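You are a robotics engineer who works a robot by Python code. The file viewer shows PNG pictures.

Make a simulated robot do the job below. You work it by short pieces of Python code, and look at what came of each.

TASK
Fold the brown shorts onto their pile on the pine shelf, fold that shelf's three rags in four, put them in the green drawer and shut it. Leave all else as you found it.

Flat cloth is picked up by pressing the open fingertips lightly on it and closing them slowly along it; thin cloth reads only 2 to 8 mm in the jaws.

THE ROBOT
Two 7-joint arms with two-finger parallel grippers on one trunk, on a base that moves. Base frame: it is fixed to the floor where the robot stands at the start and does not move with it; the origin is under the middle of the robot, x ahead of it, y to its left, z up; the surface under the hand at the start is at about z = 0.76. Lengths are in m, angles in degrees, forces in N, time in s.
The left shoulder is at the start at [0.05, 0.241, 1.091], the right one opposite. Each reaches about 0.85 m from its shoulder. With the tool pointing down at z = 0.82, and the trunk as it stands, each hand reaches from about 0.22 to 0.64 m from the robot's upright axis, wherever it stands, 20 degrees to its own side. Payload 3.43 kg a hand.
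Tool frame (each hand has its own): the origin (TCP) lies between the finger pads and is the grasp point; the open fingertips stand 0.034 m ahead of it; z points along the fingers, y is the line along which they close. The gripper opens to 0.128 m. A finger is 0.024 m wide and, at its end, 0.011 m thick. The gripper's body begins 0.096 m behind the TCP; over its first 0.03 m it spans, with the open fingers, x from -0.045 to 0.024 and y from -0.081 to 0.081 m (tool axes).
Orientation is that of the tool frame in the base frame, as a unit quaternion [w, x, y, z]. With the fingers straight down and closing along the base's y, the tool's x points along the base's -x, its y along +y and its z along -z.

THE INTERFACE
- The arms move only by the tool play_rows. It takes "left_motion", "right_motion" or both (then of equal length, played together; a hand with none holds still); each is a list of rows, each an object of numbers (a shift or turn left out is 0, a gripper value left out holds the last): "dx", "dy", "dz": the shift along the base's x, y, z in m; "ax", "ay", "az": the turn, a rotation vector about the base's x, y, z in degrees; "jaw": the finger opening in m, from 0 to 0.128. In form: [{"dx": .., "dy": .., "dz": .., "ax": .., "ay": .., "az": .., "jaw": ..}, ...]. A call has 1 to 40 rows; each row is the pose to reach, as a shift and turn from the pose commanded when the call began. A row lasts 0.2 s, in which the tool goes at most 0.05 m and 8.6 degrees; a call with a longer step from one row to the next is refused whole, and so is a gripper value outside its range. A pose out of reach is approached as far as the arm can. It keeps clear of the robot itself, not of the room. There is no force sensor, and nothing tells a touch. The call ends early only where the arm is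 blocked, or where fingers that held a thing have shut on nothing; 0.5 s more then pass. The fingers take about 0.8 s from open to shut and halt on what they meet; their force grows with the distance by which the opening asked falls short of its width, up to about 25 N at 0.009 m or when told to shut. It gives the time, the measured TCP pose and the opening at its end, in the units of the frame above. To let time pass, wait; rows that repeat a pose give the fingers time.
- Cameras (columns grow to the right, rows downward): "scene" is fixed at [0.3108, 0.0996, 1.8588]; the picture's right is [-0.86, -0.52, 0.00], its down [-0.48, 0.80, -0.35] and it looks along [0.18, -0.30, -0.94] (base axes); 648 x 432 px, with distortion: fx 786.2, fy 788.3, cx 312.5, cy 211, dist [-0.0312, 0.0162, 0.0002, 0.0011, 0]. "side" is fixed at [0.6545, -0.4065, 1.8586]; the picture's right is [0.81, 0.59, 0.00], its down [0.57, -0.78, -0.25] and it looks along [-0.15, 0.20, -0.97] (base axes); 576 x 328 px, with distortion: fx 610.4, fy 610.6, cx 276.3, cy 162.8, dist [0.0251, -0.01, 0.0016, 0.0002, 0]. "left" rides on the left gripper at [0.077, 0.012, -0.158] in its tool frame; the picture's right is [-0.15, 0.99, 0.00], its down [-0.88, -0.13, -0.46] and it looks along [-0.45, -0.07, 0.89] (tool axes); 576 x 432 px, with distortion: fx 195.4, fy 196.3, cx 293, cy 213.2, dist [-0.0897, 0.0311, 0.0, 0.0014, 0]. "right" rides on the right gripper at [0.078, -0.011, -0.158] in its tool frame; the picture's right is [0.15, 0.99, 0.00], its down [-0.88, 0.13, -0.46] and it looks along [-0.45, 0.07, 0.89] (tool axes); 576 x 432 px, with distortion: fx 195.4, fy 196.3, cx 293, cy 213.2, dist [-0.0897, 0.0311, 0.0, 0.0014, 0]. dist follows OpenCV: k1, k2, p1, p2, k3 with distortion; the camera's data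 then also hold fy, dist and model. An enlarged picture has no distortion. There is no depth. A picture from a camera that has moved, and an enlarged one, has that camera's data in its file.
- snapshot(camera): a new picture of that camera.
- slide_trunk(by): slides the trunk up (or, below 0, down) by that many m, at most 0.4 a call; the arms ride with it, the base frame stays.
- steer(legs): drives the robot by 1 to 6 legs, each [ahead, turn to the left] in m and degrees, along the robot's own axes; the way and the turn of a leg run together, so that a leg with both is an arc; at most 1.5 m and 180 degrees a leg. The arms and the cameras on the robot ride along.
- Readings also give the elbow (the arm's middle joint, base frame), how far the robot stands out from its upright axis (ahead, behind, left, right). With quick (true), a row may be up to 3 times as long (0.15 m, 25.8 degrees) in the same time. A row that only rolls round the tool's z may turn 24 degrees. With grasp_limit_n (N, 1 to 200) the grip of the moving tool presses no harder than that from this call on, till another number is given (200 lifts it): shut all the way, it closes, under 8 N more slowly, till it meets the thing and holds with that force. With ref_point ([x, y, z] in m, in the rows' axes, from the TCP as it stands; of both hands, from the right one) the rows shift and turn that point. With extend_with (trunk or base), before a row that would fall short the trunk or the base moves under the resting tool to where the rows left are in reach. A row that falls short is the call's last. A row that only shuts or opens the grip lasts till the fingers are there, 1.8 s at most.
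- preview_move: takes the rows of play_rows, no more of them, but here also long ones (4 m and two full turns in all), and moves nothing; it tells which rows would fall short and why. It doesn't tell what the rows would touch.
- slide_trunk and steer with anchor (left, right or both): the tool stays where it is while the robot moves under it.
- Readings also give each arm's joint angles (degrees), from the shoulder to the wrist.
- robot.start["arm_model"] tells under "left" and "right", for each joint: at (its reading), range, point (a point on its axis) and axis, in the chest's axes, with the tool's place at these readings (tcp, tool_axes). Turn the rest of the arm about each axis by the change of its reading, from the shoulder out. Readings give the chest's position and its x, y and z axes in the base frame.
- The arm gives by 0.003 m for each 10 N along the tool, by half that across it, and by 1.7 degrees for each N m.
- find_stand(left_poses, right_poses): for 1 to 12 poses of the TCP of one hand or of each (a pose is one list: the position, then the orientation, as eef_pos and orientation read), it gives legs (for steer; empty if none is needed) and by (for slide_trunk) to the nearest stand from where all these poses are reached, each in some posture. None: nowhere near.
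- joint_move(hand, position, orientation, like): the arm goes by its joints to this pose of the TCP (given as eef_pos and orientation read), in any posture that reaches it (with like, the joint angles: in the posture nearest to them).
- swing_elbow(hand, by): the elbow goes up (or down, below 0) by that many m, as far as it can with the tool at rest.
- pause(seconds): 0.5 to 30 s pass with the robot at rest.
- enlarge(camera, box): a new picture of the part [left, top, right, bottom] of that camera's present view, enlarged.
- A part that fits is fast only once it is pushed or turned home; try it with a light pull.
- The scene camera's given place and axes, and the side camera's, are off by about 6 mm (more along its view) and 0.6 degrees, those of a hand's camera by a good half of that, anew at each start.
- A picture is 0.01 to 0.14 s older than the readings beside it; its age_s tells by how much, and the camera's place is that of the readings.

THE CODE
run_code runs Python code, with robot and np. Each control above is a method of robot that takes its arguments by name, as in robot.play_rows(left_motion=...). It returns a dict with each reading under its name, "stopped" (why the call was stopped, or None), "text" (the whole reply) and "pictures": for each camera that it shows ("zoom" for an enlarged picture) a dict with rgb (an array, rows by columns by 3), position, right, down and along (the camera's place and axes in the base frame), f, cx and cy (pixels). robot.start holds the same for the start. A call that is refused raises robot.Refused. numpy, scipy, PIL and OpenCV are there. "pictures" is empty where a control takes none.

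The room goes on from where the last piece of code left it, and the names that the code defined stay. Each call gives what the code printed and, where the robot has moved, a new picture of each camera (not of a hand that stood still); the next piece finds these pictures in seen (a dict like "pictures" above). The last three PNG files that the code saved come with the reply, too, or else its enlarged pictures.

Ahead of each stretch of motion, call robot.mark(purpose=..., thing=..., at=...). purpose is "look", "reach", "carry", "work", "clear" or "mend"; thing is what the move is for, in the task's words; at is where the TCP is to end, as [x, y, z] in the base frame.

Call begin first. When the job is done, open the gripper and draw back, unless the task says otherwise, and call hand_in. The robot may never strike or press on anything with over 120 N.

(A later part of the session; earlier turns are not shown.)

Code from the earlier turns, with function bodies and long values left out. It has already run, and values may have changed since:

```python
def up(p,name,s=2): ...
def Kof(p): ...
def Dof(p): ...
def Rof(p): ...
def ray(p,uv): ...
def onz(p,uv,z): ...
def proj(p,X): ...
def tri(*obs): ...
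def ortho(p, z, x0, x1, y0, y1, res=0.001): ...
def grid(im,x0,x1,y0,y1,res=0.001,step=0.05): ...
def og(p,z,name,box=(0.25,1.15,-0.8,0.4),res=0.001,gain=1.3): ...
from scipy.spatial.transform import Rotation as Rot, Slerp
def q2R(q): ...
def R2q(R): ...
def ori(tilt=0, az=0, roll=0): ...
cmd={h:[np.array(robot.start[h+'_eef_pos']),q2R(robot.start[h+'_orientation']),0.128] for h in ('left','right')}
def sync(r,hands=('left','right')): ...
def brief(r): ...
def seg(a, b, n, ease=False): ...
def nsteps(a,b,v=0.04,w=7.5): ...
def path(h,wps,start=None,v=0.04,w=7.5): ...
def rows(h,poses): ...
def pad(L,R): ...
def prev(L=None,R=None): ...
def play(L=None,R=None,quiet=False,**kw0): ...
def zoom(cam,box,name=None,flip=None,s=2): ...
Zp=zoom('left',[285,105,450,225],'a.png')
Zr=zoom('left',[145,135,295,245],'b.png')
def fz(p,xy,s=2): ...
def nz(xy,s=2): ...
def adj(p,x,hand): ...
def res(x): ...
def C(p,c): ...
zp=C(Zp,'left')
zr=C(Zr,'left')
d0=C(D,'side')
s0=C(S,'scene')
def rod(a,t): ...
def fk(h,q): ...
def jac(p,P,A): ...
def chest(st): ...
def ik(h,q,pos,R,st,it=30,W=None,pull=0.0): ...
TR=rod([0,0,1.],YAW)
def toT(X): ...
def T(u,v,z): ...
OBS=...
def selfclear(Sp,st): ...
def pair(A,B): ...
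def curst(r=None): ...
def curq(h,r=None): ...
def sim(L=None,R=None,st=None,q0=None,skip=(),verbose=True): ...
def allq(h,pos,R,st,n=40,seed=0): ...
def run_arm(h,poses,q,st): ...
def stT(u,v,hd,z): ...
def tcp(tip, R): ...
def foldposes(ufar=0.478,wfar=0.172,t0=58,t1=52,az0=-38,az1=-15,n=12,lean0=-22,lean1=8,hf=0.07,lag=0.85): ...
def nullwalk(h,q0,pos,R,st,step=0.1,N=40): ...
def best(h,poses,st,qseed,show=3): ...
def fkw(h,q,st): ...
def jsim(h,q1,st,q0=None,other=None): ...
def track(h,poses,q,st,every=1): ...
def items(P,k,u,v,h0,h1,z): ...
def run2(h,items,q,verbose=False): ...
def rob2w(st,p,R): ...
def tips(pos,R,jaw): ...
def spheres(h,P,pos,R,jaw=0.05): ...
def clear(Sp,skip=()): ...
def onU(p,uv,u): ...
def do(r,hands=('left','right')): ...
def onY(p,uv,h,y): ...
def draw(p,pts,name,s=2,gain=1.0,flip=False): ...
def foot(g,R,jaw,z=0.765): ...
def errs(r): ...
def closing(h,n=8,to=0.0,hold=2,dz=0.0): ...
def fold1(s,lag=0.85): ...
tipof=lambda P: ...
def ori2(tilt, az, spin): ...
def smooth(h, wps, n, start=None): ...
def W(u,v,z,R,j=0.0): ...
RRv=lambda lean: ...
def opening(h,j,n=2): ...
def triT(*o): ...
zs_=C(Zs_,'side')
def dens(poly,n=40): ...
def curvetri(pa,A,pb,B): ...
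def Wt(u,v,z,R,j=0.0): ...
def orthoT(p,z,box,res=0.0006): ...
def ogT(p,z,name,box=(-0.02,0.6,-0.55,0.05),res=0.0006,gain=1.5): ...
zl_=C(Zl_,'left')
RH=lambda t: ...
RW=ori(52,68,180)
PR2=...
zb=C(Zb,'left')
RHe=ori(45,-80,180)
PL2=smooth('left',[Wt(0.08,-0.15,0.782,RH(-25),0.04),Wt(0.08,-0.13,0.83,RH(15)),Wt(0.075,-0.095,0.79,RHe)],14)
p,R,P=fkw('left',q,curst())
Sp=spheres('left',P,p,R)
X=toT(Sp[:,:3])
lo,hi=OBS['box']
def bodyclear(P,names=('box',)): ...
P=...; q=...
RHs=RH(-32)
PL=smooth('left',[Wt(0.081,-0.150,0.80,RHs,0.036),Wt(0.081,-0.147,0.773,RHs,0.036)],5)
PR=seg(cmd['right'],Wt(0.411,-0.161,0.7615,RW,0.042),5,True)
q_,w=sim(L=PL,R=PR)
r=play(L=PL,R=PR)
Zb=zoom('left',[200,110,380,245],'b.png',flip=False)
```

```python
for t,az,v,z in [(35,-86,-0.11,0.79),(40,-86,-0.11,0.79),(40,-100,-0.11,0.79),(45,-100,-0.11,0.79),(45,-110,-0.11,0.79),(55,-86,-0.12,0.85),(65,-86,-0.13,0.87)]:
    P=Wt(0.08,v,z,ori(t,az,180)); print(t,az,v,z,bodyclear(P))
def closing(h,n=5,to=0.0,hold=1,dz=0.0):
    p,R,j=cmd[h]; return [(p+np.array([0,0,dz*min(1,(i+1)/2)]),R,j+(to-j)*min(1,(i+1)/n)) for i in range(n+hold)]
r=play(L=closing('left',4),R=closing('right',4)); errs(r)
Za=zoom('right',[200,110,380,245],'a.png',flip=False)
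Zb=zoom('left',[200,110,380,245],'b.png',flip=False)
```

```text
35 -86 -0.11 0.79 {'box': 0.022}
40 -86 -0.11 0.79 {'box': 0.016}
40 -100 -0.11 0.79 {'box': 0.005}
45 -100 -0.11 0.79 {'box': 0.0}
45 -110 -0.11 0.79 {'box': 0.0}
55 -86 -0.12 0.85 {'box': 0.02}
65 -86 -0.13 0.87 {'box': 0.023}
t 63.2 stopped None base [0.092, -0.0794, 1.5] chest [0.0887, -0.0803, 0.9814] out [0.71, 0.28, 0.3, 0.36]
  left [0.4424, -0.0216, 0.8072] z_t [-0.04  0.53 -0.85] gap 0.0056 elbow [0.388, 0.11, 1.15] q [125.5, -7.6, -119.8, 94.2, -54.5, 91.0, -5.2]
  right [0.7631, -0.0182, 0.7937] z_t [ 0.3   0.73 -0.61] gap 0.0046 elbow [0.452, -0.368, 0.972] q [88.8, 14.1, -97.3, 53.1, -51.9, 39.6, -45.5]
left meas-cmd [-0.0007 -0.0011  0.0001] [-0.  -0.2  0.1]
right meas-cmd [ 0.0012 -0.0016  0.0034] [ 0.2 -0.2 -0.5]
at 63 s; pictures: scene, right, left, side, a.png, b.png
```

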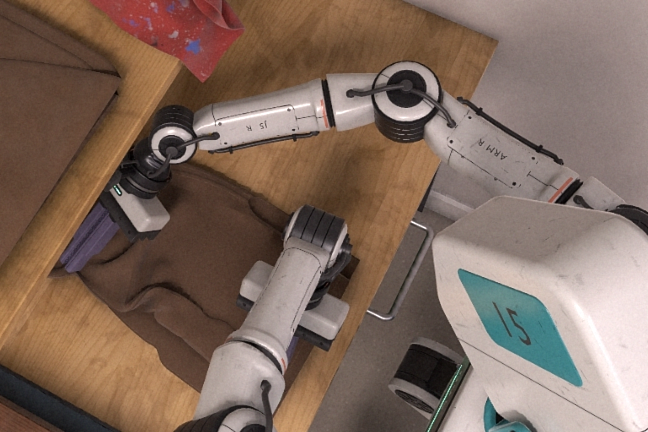

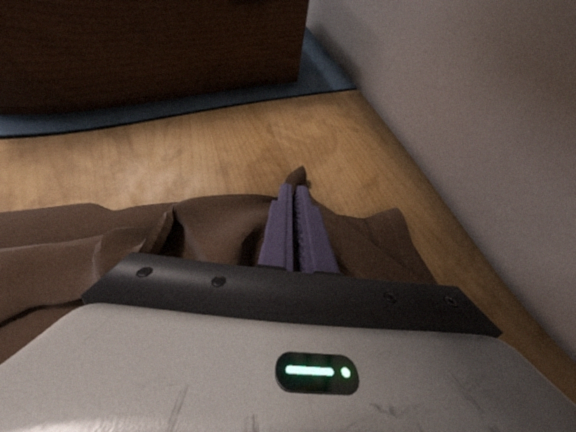

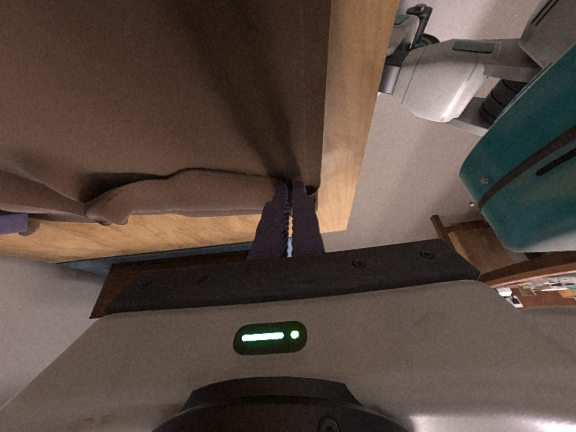

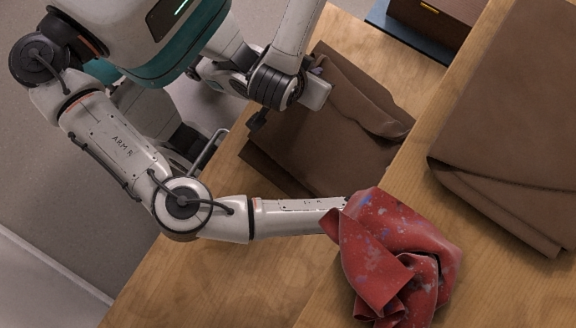

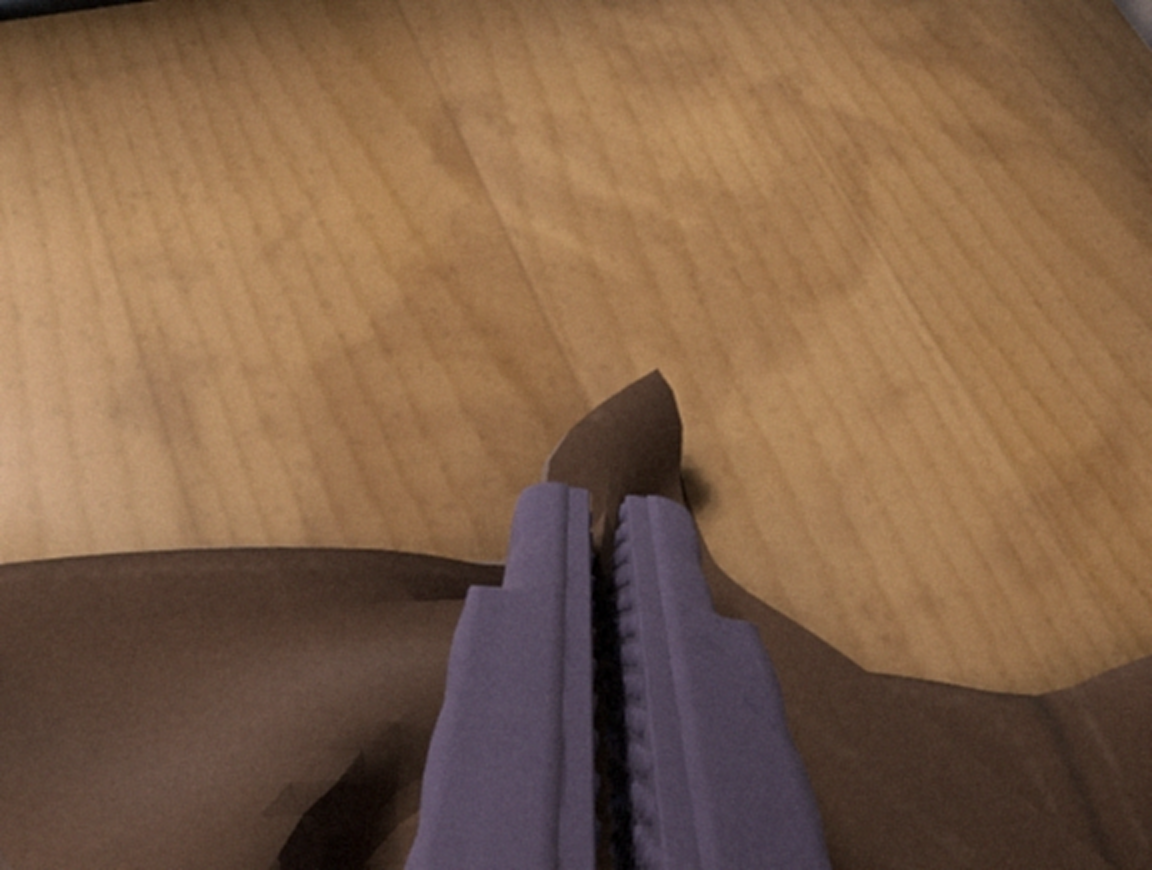

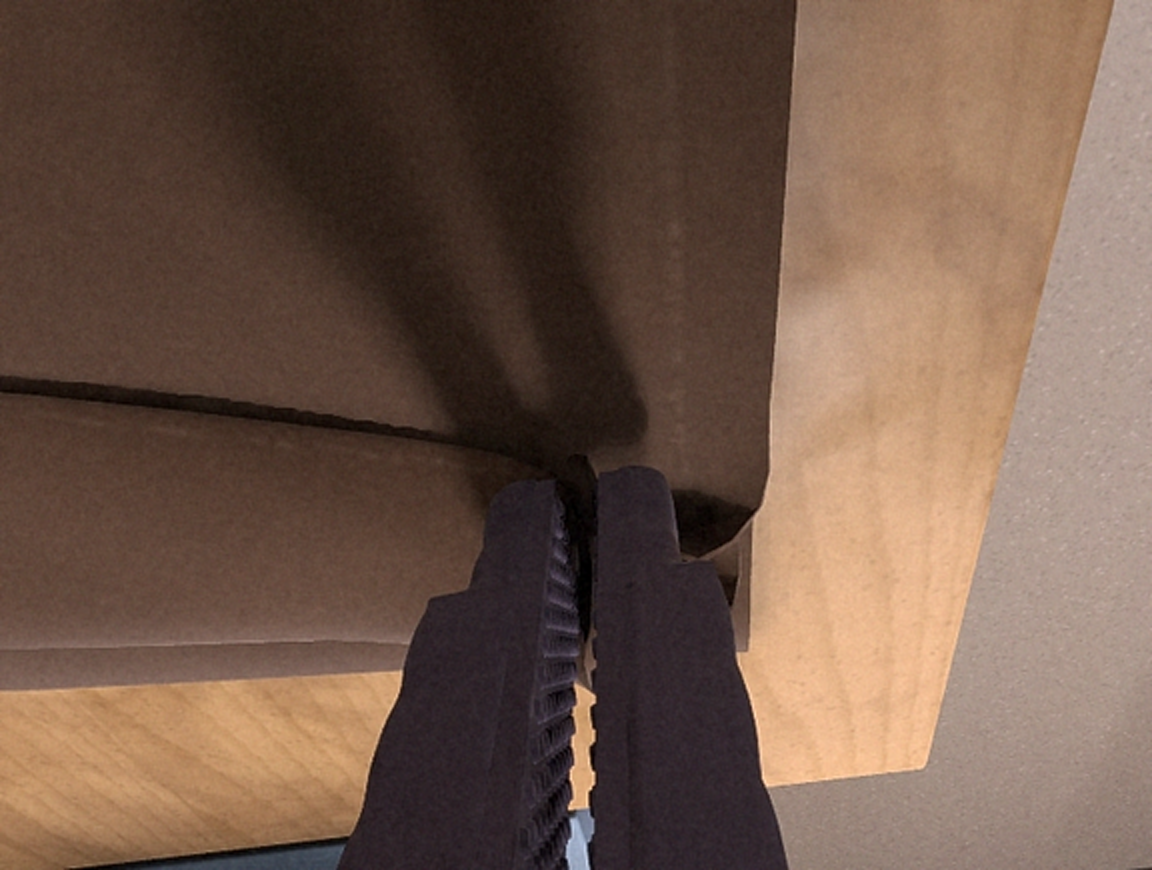

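```python
PL=smooth('left',[Wt(0.083,-0.152,0.81,RH(-15)),Wt(0.09,-0.145,0.85,RH(22)),Wt(0.095,-0.135,0.855,RH(55))],14)
PR=smooth('right',[Wt(0.42,-0.168,0.785,ori(53,65,180)),Wt(0.45,-0.20,0.80,ori(56,56,180)),Wt(0.475,-0.235,0.80,ori(60,46,180))],len(PL))
q_,w=sim(L=PL,R=PR); print([bodyclear(p)['box'] for p in PL[-5:]],[round(float(np.linalg.norm(tipof(l)-tipof(r_))),3) for l,r_ in zip(PL,PR)])
if min(bodyclear(p)['box'] for p in PL)>0.02 and w['l.err'][0]>-0.002:
    robot.mark(purpose='mend',thing='brown shorts',at=[float(a) for a in PR[-1][0]])
    r=play(L=PL,R=PR); errs(r)
    Zd=zoom('scene',[40,110,380,432],'b.png')
    Za=zoom('left',[20,40,380,310],'a.png',flip=False)
```

```text
{'l.box': (0.024, 13)} n 14
  q {'left': array([ 111.,   72., -105.,  125.,  -43.,   47.,  -50.]), 'right': array([  96.,   21., -111.,   62.,  -59.,   17.,  -19.])}
[0.083, 0.068, 0.054, 0.04, 0.029] [0.333, 0.336, 0.34, 0.345, 0.351, 0.357, 0.363, 0.368, 0.373, 0.378, 0.382, 0.387, 0.392, 0.397]
t 66.5 stopped None base [0.092, -0.0794, 1.5] chest [0.089, -0.0804, 0.9817] out [0.77, 0.28, 0.59, 0.4]
  left [0.4526, 0.0371, 0.8819] z_t [ 0.06 -0.82 -0.57] gap 0.0053 elbow [0.237, 0.453, 1.017] q [109.9, 71.5, -105.1, 125.4, -43.4, 47.1, -50.5]
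  right [0.8201, -0.0829, 0.8267] z_t [ 0.6   0.62 -0.5 ] gap 0.0046 elbow [0.443, -0.404, 1.013] q [97.5, 20.5, -112.4, 62.4, -56.3, 17.2, -19.8]
left meas-cmd [-0.0002 -0.0012 -0.0008] [-0.1 -0.  -0.3]
right meas-cmd [-0.0007 -0.001   0.001 ] [0.  0.5 0.1]
at 67 s; pictures: scene, right, left, side, b.png, a.png
```

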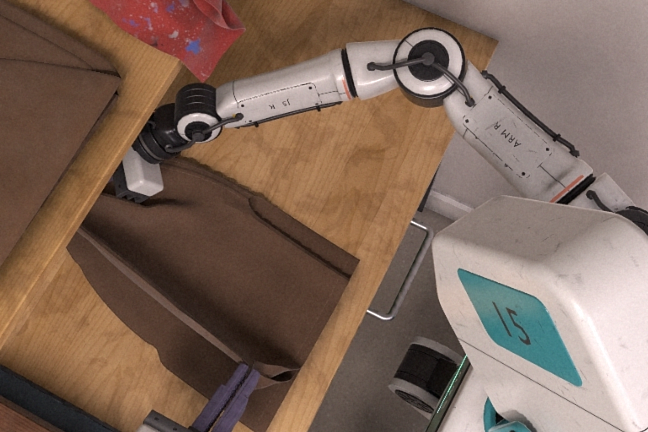

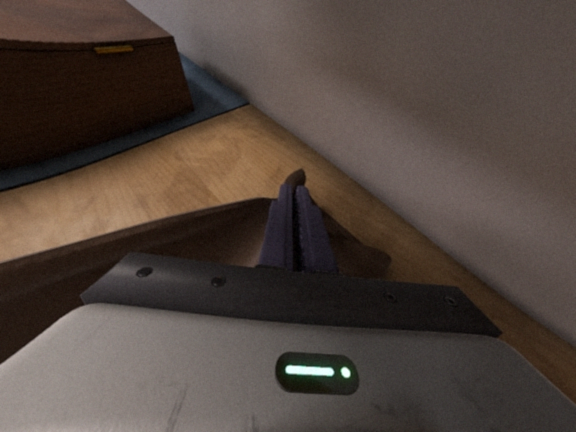

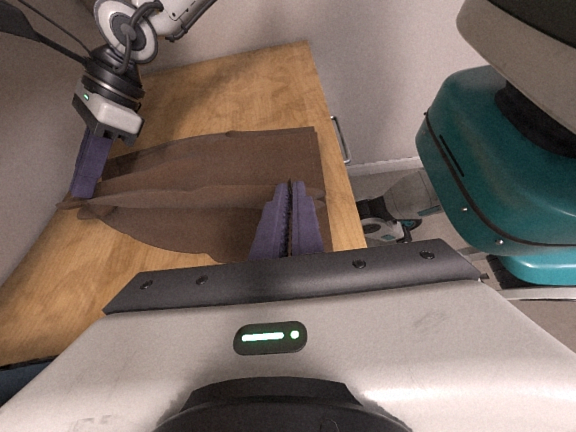

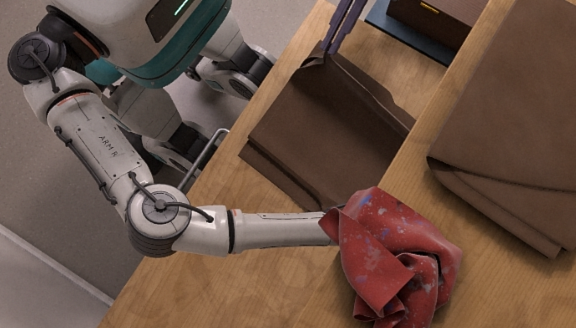

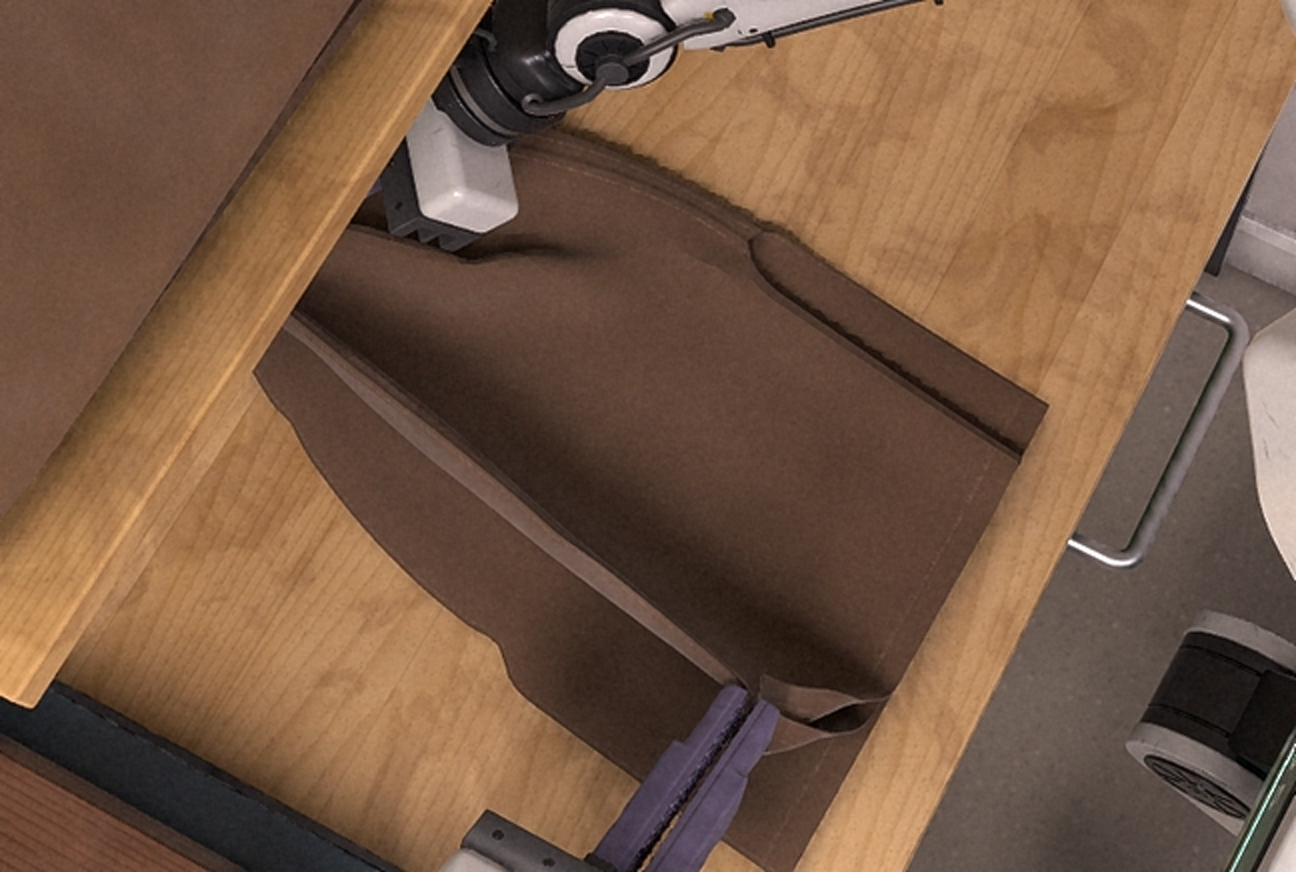

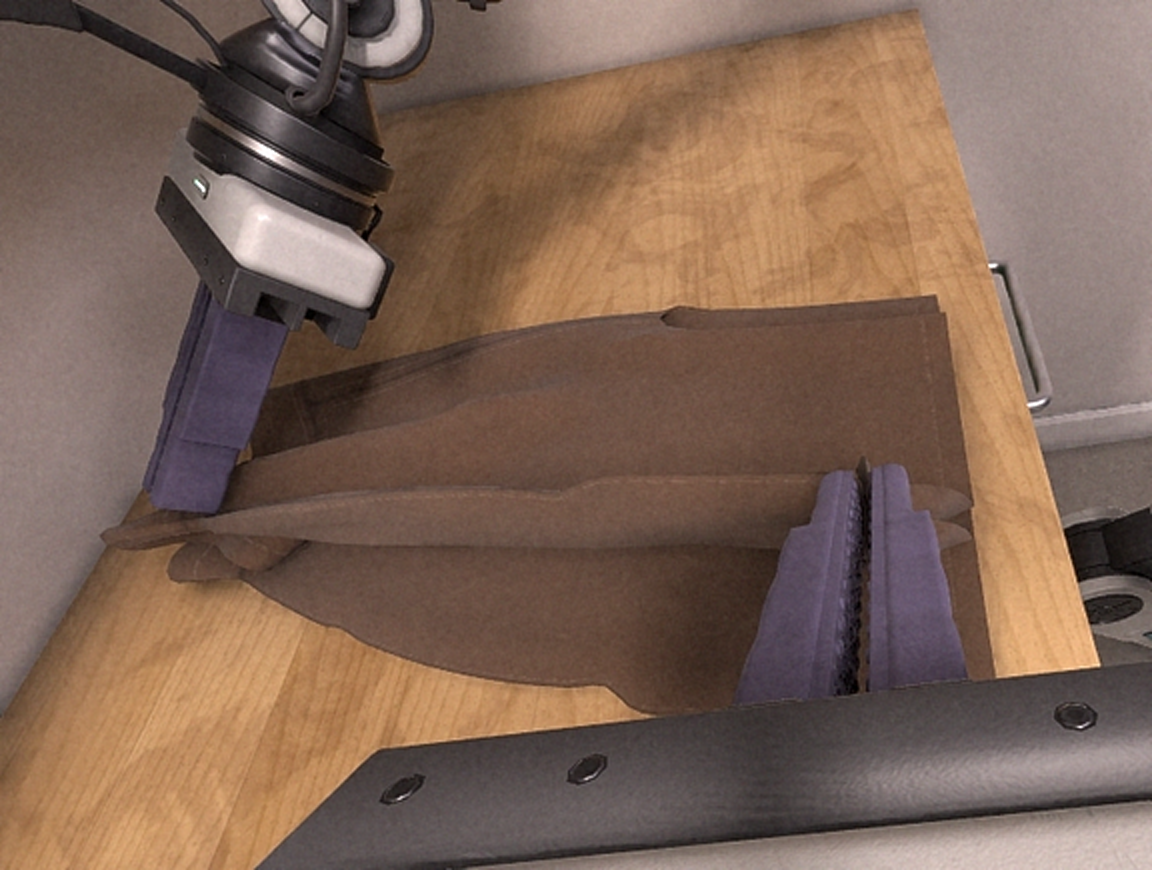

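```python
PL=smooth('left',[Wt(0.095,-0.112,0.822,RH(45)),Wt(0.093,-0.10,0.782,RH(33))],8)
PR=smooth('right',[Wt(0.478,-0.232,0.772,ori(60,46,180))],len(PL))
q_,w=sim(L=PL,R=PR); print([bodyclear(p)['box'] for p in PL],[round(float(np.linalg.norm(tipof(l)-tipof(r_))),3) for l,r_ in zip(PL,PR)])
if min(bodyclear(p)['box'] for p in PL)>0.012 and w['l.err'][0]>-0.002:
    r=play(L=PL,R=PR); errs(r)
    Zd=zoom('scene',[40,110,380,432],'b.png')
    Za=zoom('left',[0,40,380,310],'a.png',flip=False)
```

```text
{'l.box': (0.007, 6)} n 8
  q {'left': array([ 115.,   64., -112.,  127.,  -63.,   56.,  -33.]), 'right': array([  93.,   19., -111.,   60.,  -57.,   16.,  -23.])}
[0.022, 0.017, 0.014, 0.013, 0.012, 0.013, 0.014, 0.013] [0.398, 0.4, 0.401, 0.402, 0.403, 0.405, 0.406, 0.407]
at 67 s; pictures: none, as the robot has not moved
```

```python
PL=smooth('left',[Wt(0.094,-0.114,0.822,RH(41)),Wt(0.092,-0.10,0.782,RH(29))],8)
print([bodyclear(p)['box'] for p in PL])
r=play(L=PL,R=PR); errs(r)
Zd=zoom('scene',[40,110,380,432],'b.png')
Za=zoom('left',[0,20,380,305],'a.png',flip=False)
```

```text
[0.026, 0.024, 0.022, 0.02, 0.019, 0.02, 0.021, 0.021]
t 68.7 stopped None base [0.092, -0.0794, 1.5] chest [0.0887, -0.0802, 0.9811] out [0.77, 0.28, 0.57, 0.4]
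  left [0.4476, 0.0608, 0.8161] z_t [ 0.04 -0.48 -0.87] gap 0.0049 elbow [0.278, 0.427, 1.053] q [118.0, 60.7, -113.3, 126.8, -64.6, 57.2, -29.4]
  right [0.8232, -0.0793, 0.7992] z_t [ 0.6   0.63 -0.5 ] gap 0.0046 elbow [0.446, -0.397, 0.991] q [93.2, 19.4, -110.5, 59.8, -56.5, 16.2, -22.9]
left meas-cmd [-0.0004 -0.0008 -0.0005] [-0.1 -0.2 -0.1]
right meas-cmd [-0.0004 -0.0006  0.0015] [0.2 0.4 0.1]
at 69 s; pictures: scene, right, left, side, b.png, a.png
```

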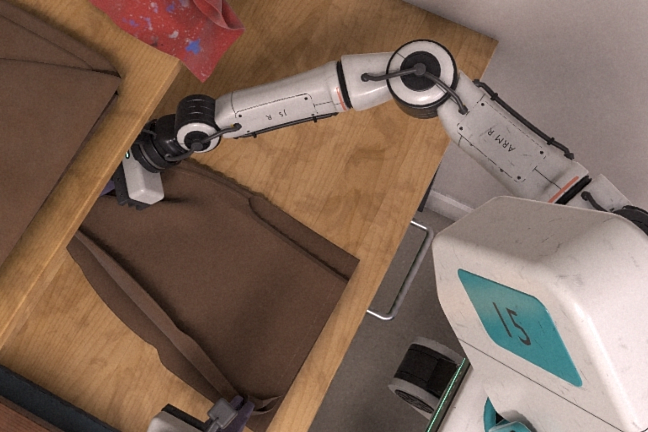

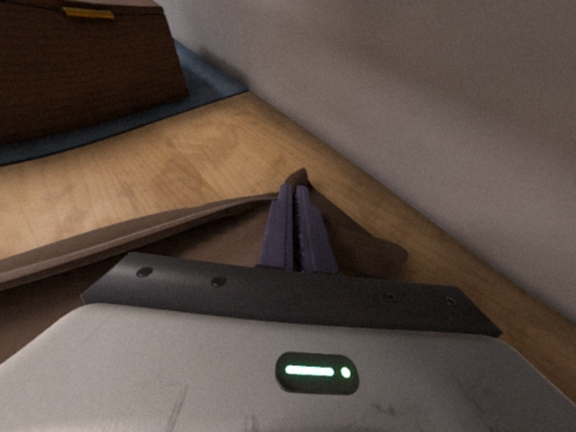

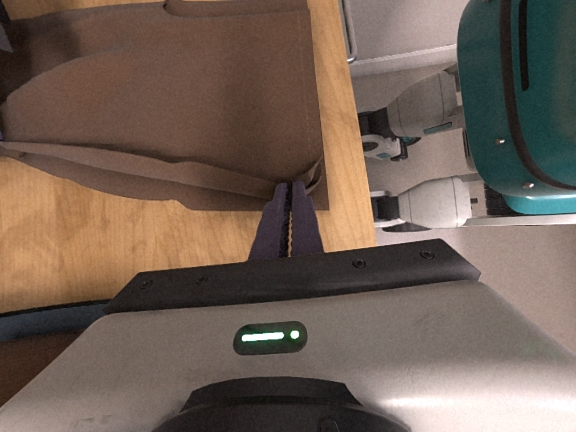

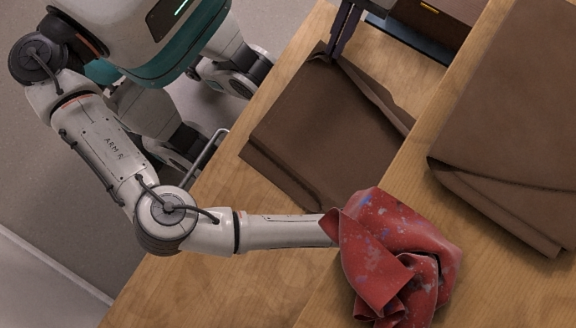

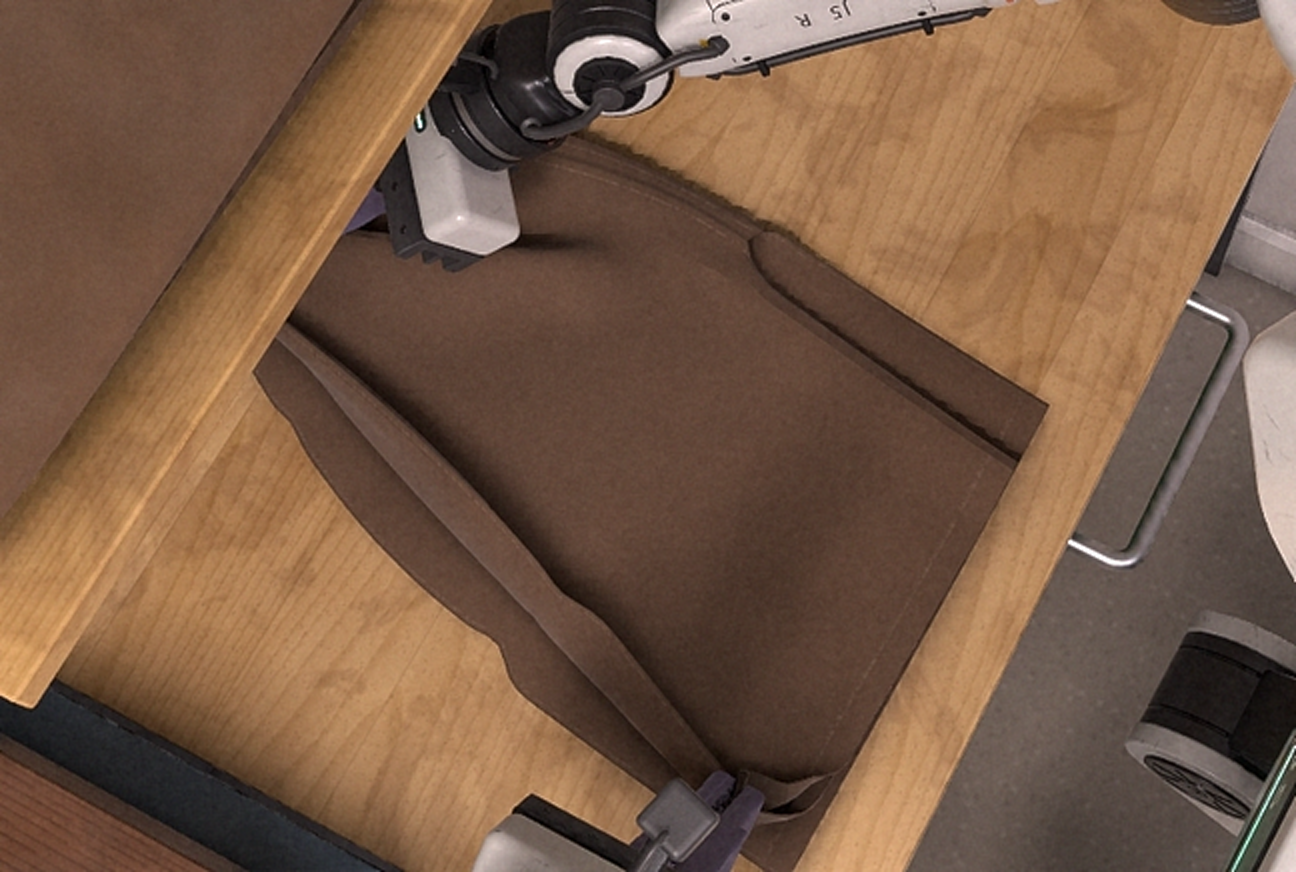

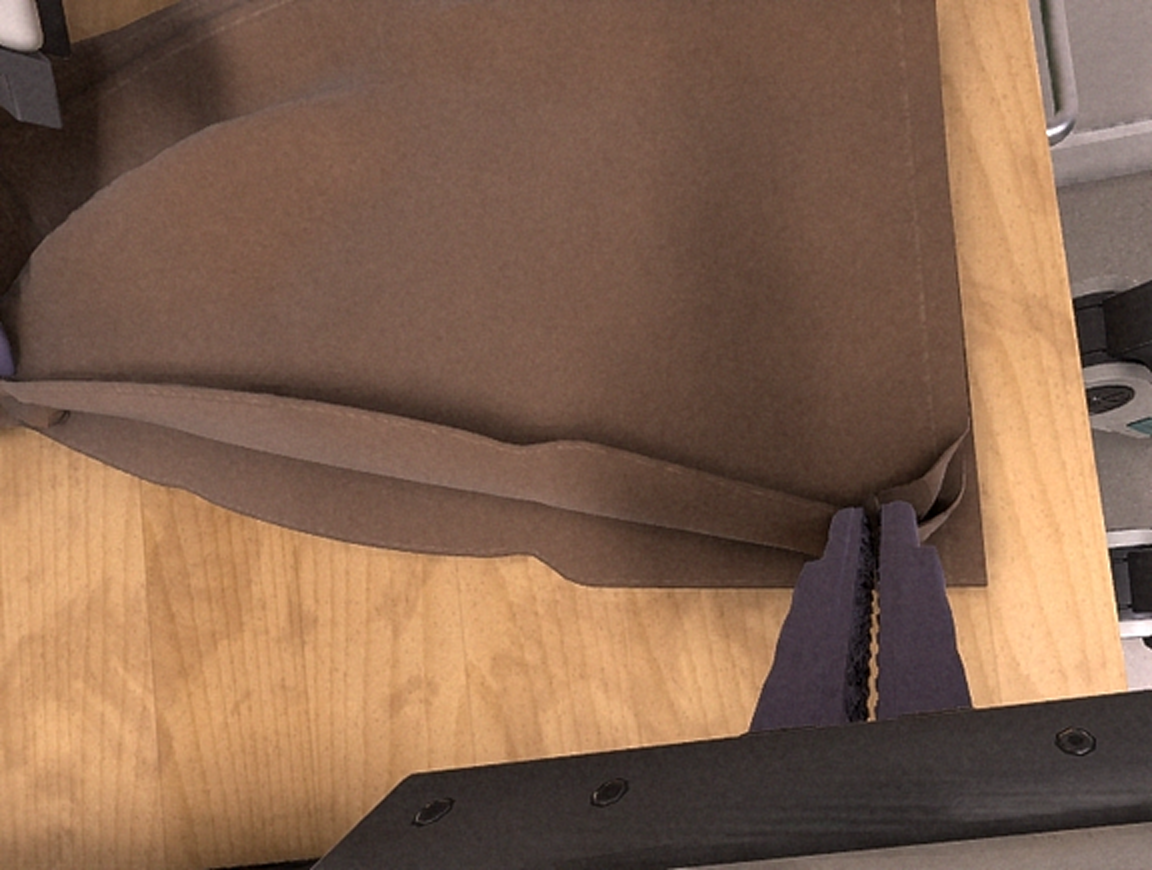

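```python
oL=seg(cmd['left'],Wt(0.092,-0.098,0.787,RH(28),0.035),3); oR=seg(cmd['right'],Wt(0.478,-0.232,0.778,ori(60,46,180),0.035),3)
PL=oL+smooth('left',[Wt(0.088,-0.085,0.84,RH(27),0.05),Wt(0.10,-0.08,0.92,RH(27),0.06)],8,start=oL[-1])
PR=oR+smooth('right',[Wt(0.455,-0.26,0.82,ori(60,48,180),0.045),Wt(0.33,-0.37,0.85,ori(56,55,180),0.055)],8,start=oR[-1])
q_,w=sim(L=PL,R=PR); print([bodyclear(p)['box'] for p in PL])
```

```text
{'l.box': (0.017, 0), 'r.shelf': (0.033, 9), 'r.wallR': (0.03, 10), 'r.red': (0.004, 10)} n 11
  q {'left': array([ 131.,   58., -103.,  114.,  -48.,   78.,  -31.]), 'right': array([ 108.,   56., -109.,   95.,  -55.,   33.,  -31.])}
[0.022, 0.022, 0.022, 0.021, 0.031, 0.046, 0.062, 0.078, 0.095, 0.111, 0.128]
at 69 s; pictures: none, as the robot has not moved
```

```python
PR=oR+smooth('right',[Wt(0.46,-0.255,0.815,ori(60,46,180),0.045),Wt(0.35,-0.33,0.83,ori(60,48,180),0.055)],8,start=oR[-1])
q_,w=sim(L=PL,R=PR)
robot.mark(purpose='clear',thing='brown shorts',at=[float(a) for a in PR[-1][0]])
r=play(L=PL,R=PR)
Zd=zoom('scene',[40,110,380,432],'b.png')
Za=zoom('left',[20,0,380,270],'a.png',flip=False); ogT(C(Za,'left'),0.768,'c.png')
```

```text
{'l.box': (0.017, 0), 'r.red': (0.032, 10)} n 11
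  q {'left': array([ 131.,   58., -103.,  114.,  -48.,   78.,  -31.]), 'right': array([ 117.,   47., -128.,  100.,  -64.,   10.,  -11.])}
t 71.5 stopped None base [0.092, -0.0794, 1.5] chest [0.089, -0.0801, 0.9817] out [0.66, 0.28, 0.56, 0.53]
  left [0.4537, 0.0807, 0.9548] z_t [ 0.03 -0.45 -0.89] gap 0.0595 elbow [0.266, 0.418, 1.096] q [130.4, 58.0, -102.3, 114.4, -47.7, 78.1, -30.1]
  right [0.7041, -0.1876, 0.8556] z_t [ 0.58  0.64 -0.5 ] gap 0.0553 elbow [0.356, -0.528, 1.075] q [117.7, 46.4, -129.5, 100.5, -65.5, 8.9, -9.2]
at 71 s; pictures: scene, right, left, side, b.png, a.png, c.png
```

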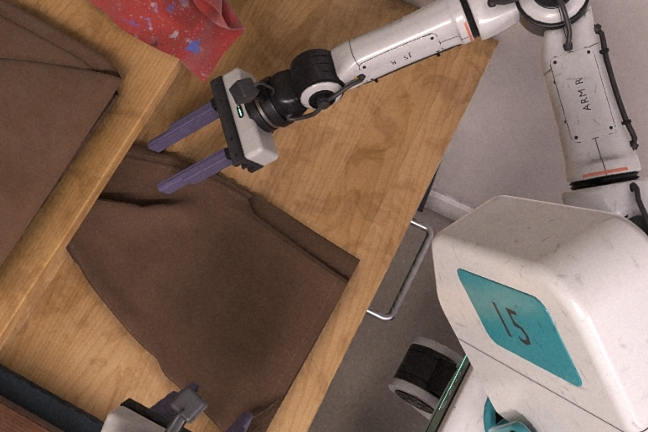

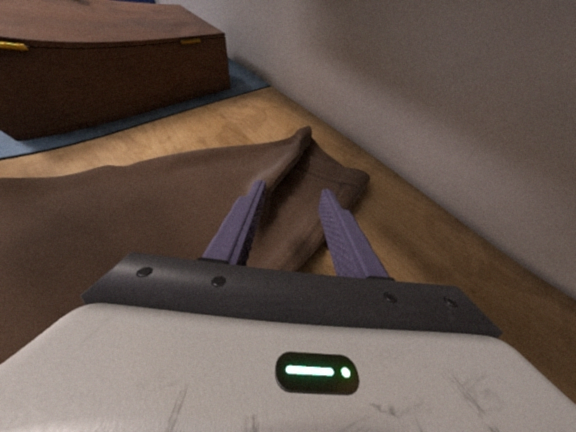

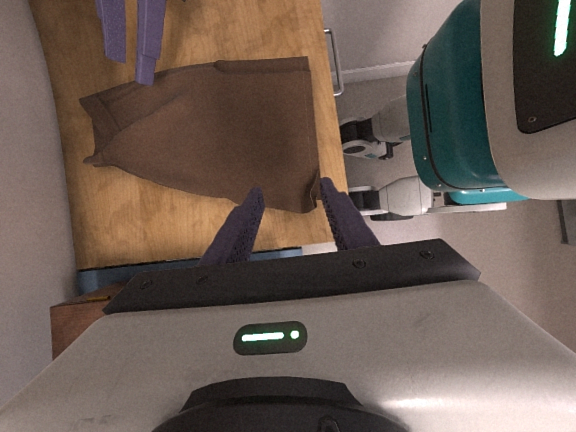

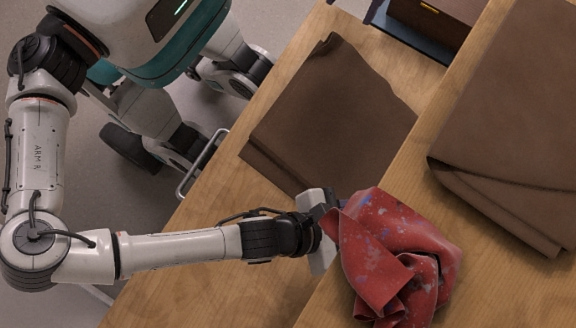

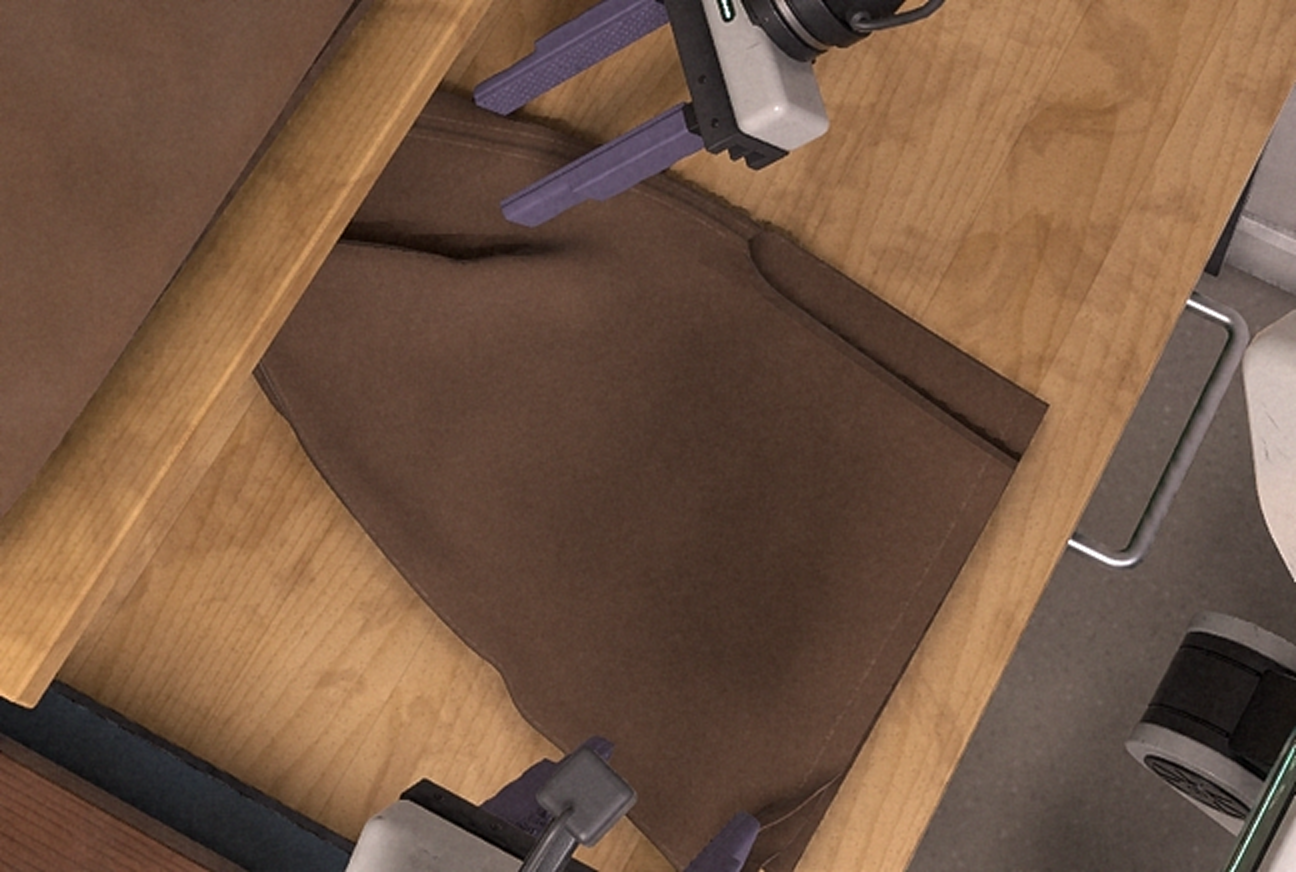

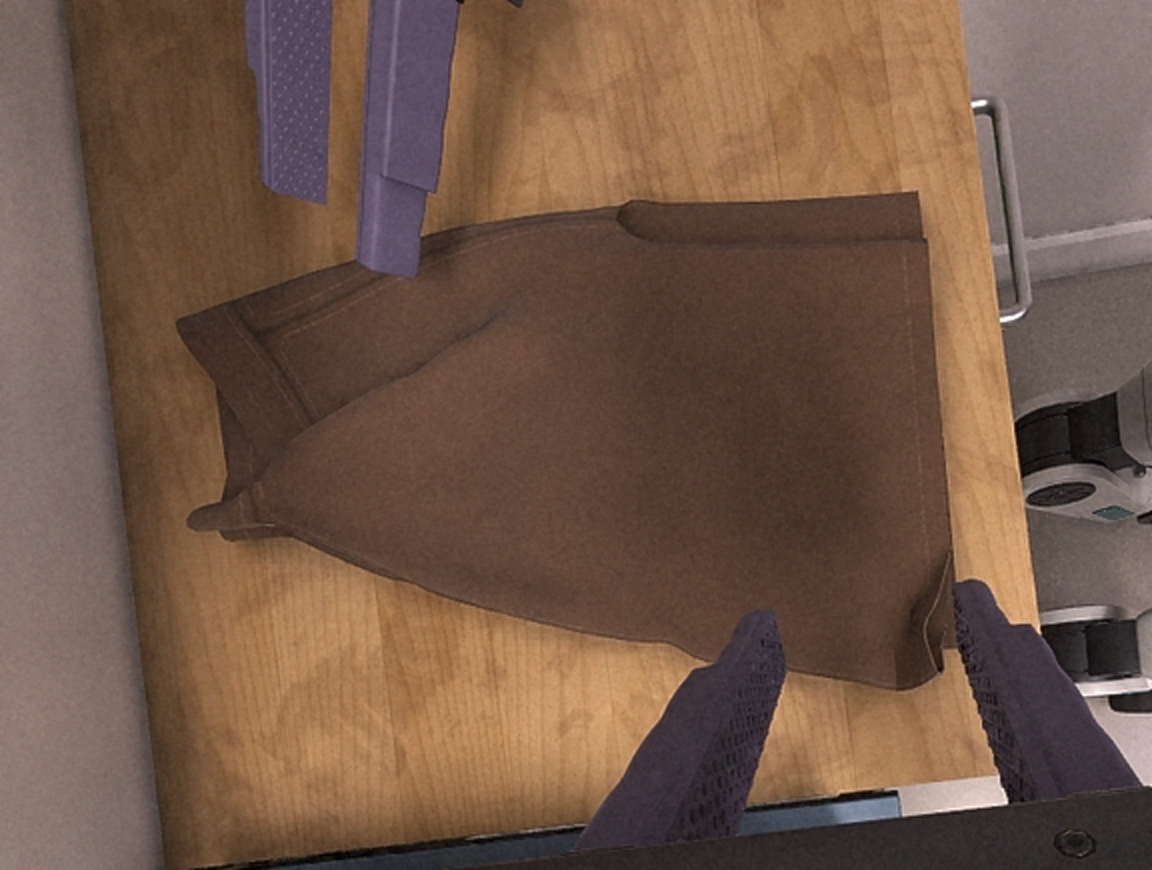

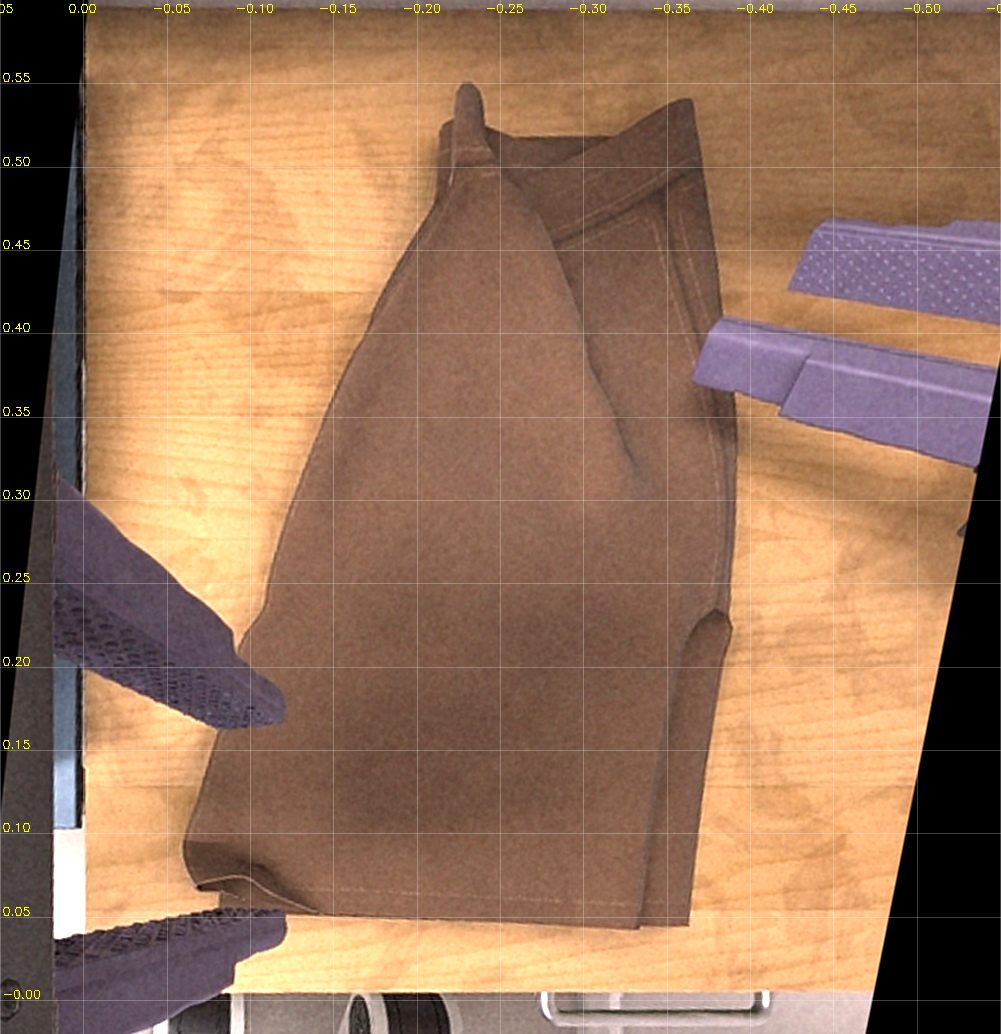

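```python
for n,xy in [('FL',(190,655)),('FLlow',(170,680)),('FR',(1087,372)),('BL',(305,268)),('band_BR',(722,168)),('leg BR top',(955,177)),('leg BR low',(1000,183)),('R bulge',(1100,360)),('FRlow',(1072,420))]:
    print(n,[toT(onz(zp,fz(Zp,xy),z)).round(3) for z in (1.13,1.145,1.16)])
print('side',[toT(onz(d0,uv,1.145)).round(3) for uv in [(427,157),(520,0),(552,258),(561,250),(572,251)]])
print('scene',[toT(onz(s0,uv,1.145)).round(3) for uv in [(120.5,78),(0,255)]])
print('white',[toT(onz(zr,fz(Zr,xy),1.125)).round(3) for xy in [(97,265),(200,300),(355,258),(412,195),(260,200)]])
print('purple',[toT(onz(zr,fz(Zr,xy),1.125)).round(3) for xy in [(650,310),(740,335),(880,325),(927,262),(820,240)]])
```

```text
FL [array([ 0.337, -0.028,  1.13 ]), array([ 0.315, -0.037,  1.145]), array([ 0.294, -0.046,  1.16 ])]
FLlow [array([ 0.328, -0.024,  1.13 ]), array([ 0.307, -0.034,  1.145]), array([ 0.286, -0.043,  1.16 ])]
FR [array([ 0.336, -0.32 ,  1.13 ]), array([ 0.314, -0.312,  1.145]), array([ 0.293, -0.305,  1.16 ])]
BL [array([ 0.621, -0.02 ,  1.13 ]), array([ 0.583, -0.029,  1.145]), array([ 0.546, -0.038,  1.16 ])]
band_BR [array([ 0.622, -0.221,  1.13 ]), array([ 0.584, -0.22 ,  1.145]), array([ 0.546, -0.218,  1.16 ])]
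leg BR top [array([ 0.535, -0.328,  1.13 ]), array([ 0.502, -0.32 ,  1.145]), array([ 0.47 , -0.312,  1.16 ])]
leg BR low [array([ 0.515, -0.345,  1.13 ]), array([ 0.483, -0.337,  1.145]), array([ 0.451, -0.328,  1.16 ])]
R bulge [array([ 0.341, -0.327,  1.13 ]), array([ 0.319, -0.319,  1.145]), array([ 0.297, -0.312,  1.16 ])]
FRlow [array([ 0.311, -0.304,  1.13 ]), array([ 0.291, -0.297,  1.145]), array([ 0.27 , -0.291,  1.16 ])]
side [array([ 0.315, -0.312,  1.145]), array([ 0.315, -0.064,  1.145]), array([ 0.495, -0.342,  1.145]), array([ 0.499, -0.328,  1.145]), array([ 0.511, -0.323,  1.145])]
scene [array([ 0.315, -0.313,  1.145]), array([ 0.318, -0.099,  1.145])]
white [array([ 0.567, -0.466,  1.125]), array([ 0.497, -0.487,  1.125]), array([ 0.498, -0.576,  1.125]), array([ 0.555, -0.654,  1.125]), array([ 0.6  , -0.584,  1.125])]
purple [array([ 0.374, -0.642,  1.125]), array([ 0.335, -0.652,  1.125]), array([ 0.312, -0.703,  1.125]), array([ 0.345, -0.775,  1.125]), array([ 0.389, -0.762,  1.125])]
at 71 s; pictures: none, as the robot has not moved
```

```python
Vax=TR@np.array([0,1.,0])
def pit(R,th,yaw=0): return Rot.from_euler('z',yaw,degrees=True)*Rot.from_rotvec(-np.radians(th)*Vax)*R
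R0L=ori(28,-85.7,180); R0R=ori(36,94.3,180)
UG=0.282; vL,vR=-0.144,-0.366
def both(u,vc,z,th,j=0.0,half=None,yaw=0):
    half=half or (vL-vR)/2; du=-half*np.sin(np.radians(yaw))
    return W(u+du,vc+half,z,pit(R0L,th,yaw),j),W(u-du,vc-half,z,pit(R0R,th,yaw),j)
def smooth2(wps,n=0,start=(None,None)):
    a=smooth('left',[w[0] for w in wps],n,start[0]); b=smooth('right',[w[1] for w in wps],max(n,len(a)),start[1])
    if len(b)>len(a): a=smooth('left',[w[0] for w in wps],len(b),start[0])
    return a,b
JW=0.07
aL=smooth('left',[Wt(0.18,-0.125,0.84,R0L,JW),Wt(0.26,vL,0.80,R0L,JW),Wt(UG,vL,0.785,R0L,JW),Wt(UG,vL,0.7625,R0L,JW)],0)
aR=smooth('right',[Wt(0.30,-0.355,0.812,ori(48,72,180),JW),Wt(UG,vR,0.79,R0R,JW),Wt(UG,vR,0.7625,R0R,JW)],0)
print(len(aL),len(aR)); q1,w=sim(L=aL,R=aR)
vc=(vL+vR)/2
bL,bR=smooth2([both(0.265,vc,0.80,8),both(0.20,vc+0.02,0.87,25),both(0.19,-0.20,0.97,38)],0,(aL[-1],aR[-1]))
q2,w=sim(L=bL,R=bR,q0=q1)
st2=curst()[:3]+(1.229,); up_=lambda P,d:(P[0]+[0,0,d],P[1],P[2])
for d in (0.08,0.16,0.249):
    sim(L=[up_(bL[-1],d)],R=[up_(bR[-1],d)],q0=q2,st=curst()[:3]+(0.98+d,))
cL,cR=smooth2([both(0.22,-0.195,1.36,62),both(0.32,-0.19,1.41,75),both(0.555,-0.175,1.39,88,yaw=-4),both(0.50,-0.18,1.31,85,yaw=-4),both(0.345,-0.19,1.165,78,yaw=-4)],0,(up_(bL[-1],0.249),up_(bR[-1],0.249)))
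q3,w=sim(L=cL,R=cR,q0=q2,st=st2)
```

```text
8 10
{'l.shelf': (0.001, 5), 'l.blueshelf': (0.035, 6), 'l.pile': (0.028, 6), 'r.shelf': (0.025, 8), 'r.wallR': (0.04, 2), 'r.red': (0.023, 8)} n 10
  q {'left': array([ 104.,   33., -108.,   77.,  -55.,   64.,  -52.]), 'right': array([  98.,   39., -103.,   68.,  -47.,   71.,  -72.])}
{'l.shelf': (0.02, 0), 'l.pile': (0.047, 0), 'r.shelf': (0.038, 0), 'r.wallR': (0.01, 5), 'r.red': (0.023, 1)} n 8
  q {'left': array([ 139.,   62., -107.,  126.,  -77.,   58.,  -29.]), 'right': array([126.,  61., -98., 121., -72.,  51., -42.])}
{'r.wallR': (0.018, 0)} n 1
  q {'left': array([ 139.,   62., -107.,  126.,  -77.,   58.,  -29.]), 'right': array([126.,  61., -98., 121., -72.,  51., -42.])}
{'r.wallR': (0.018, 0)} n 1
  q {'left': array([ 139.,   62., -107.,  126.,  -77.,   58.,  -29.]), 'right': array([126.,  61., -98., 121., -72.,  51., -42.])}
{'r.wallR': (0.018, 0)} n 1
  q {'left': array([ 139.,   62., -107.,  126.,  -77.,   58.,  -29.]), 'right': array([126.,  61., -98., 121., -72.,  51., -42.])}
{'l.step': (-32.309, 17), 'l.lim': (9.424, 22), 'l.shelf': (0.025, 21), 'l.wallB': (0.035, 13), 'l.blueshelf': (0.032, 18), 'l.pile': (-0.001, 22), 'r.step': (-30.32, 16), 'r.lim': (7.703, 22), 'r.shelf': (0.031, 22), 'r.wallR': (0.019, 0), 'r.red': (-0.033, 20), 'r.pile': (-0.001, 22)} n 23
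  q {'left': array([  77.,   64.,  -78.,  119., -155.,   28.,  -23.]), 'right': array([  75.,   54.,  -75.,  117., -156.,   30.,  -23.])}
at 71 s; pictures: none, as the robot has not moved
```

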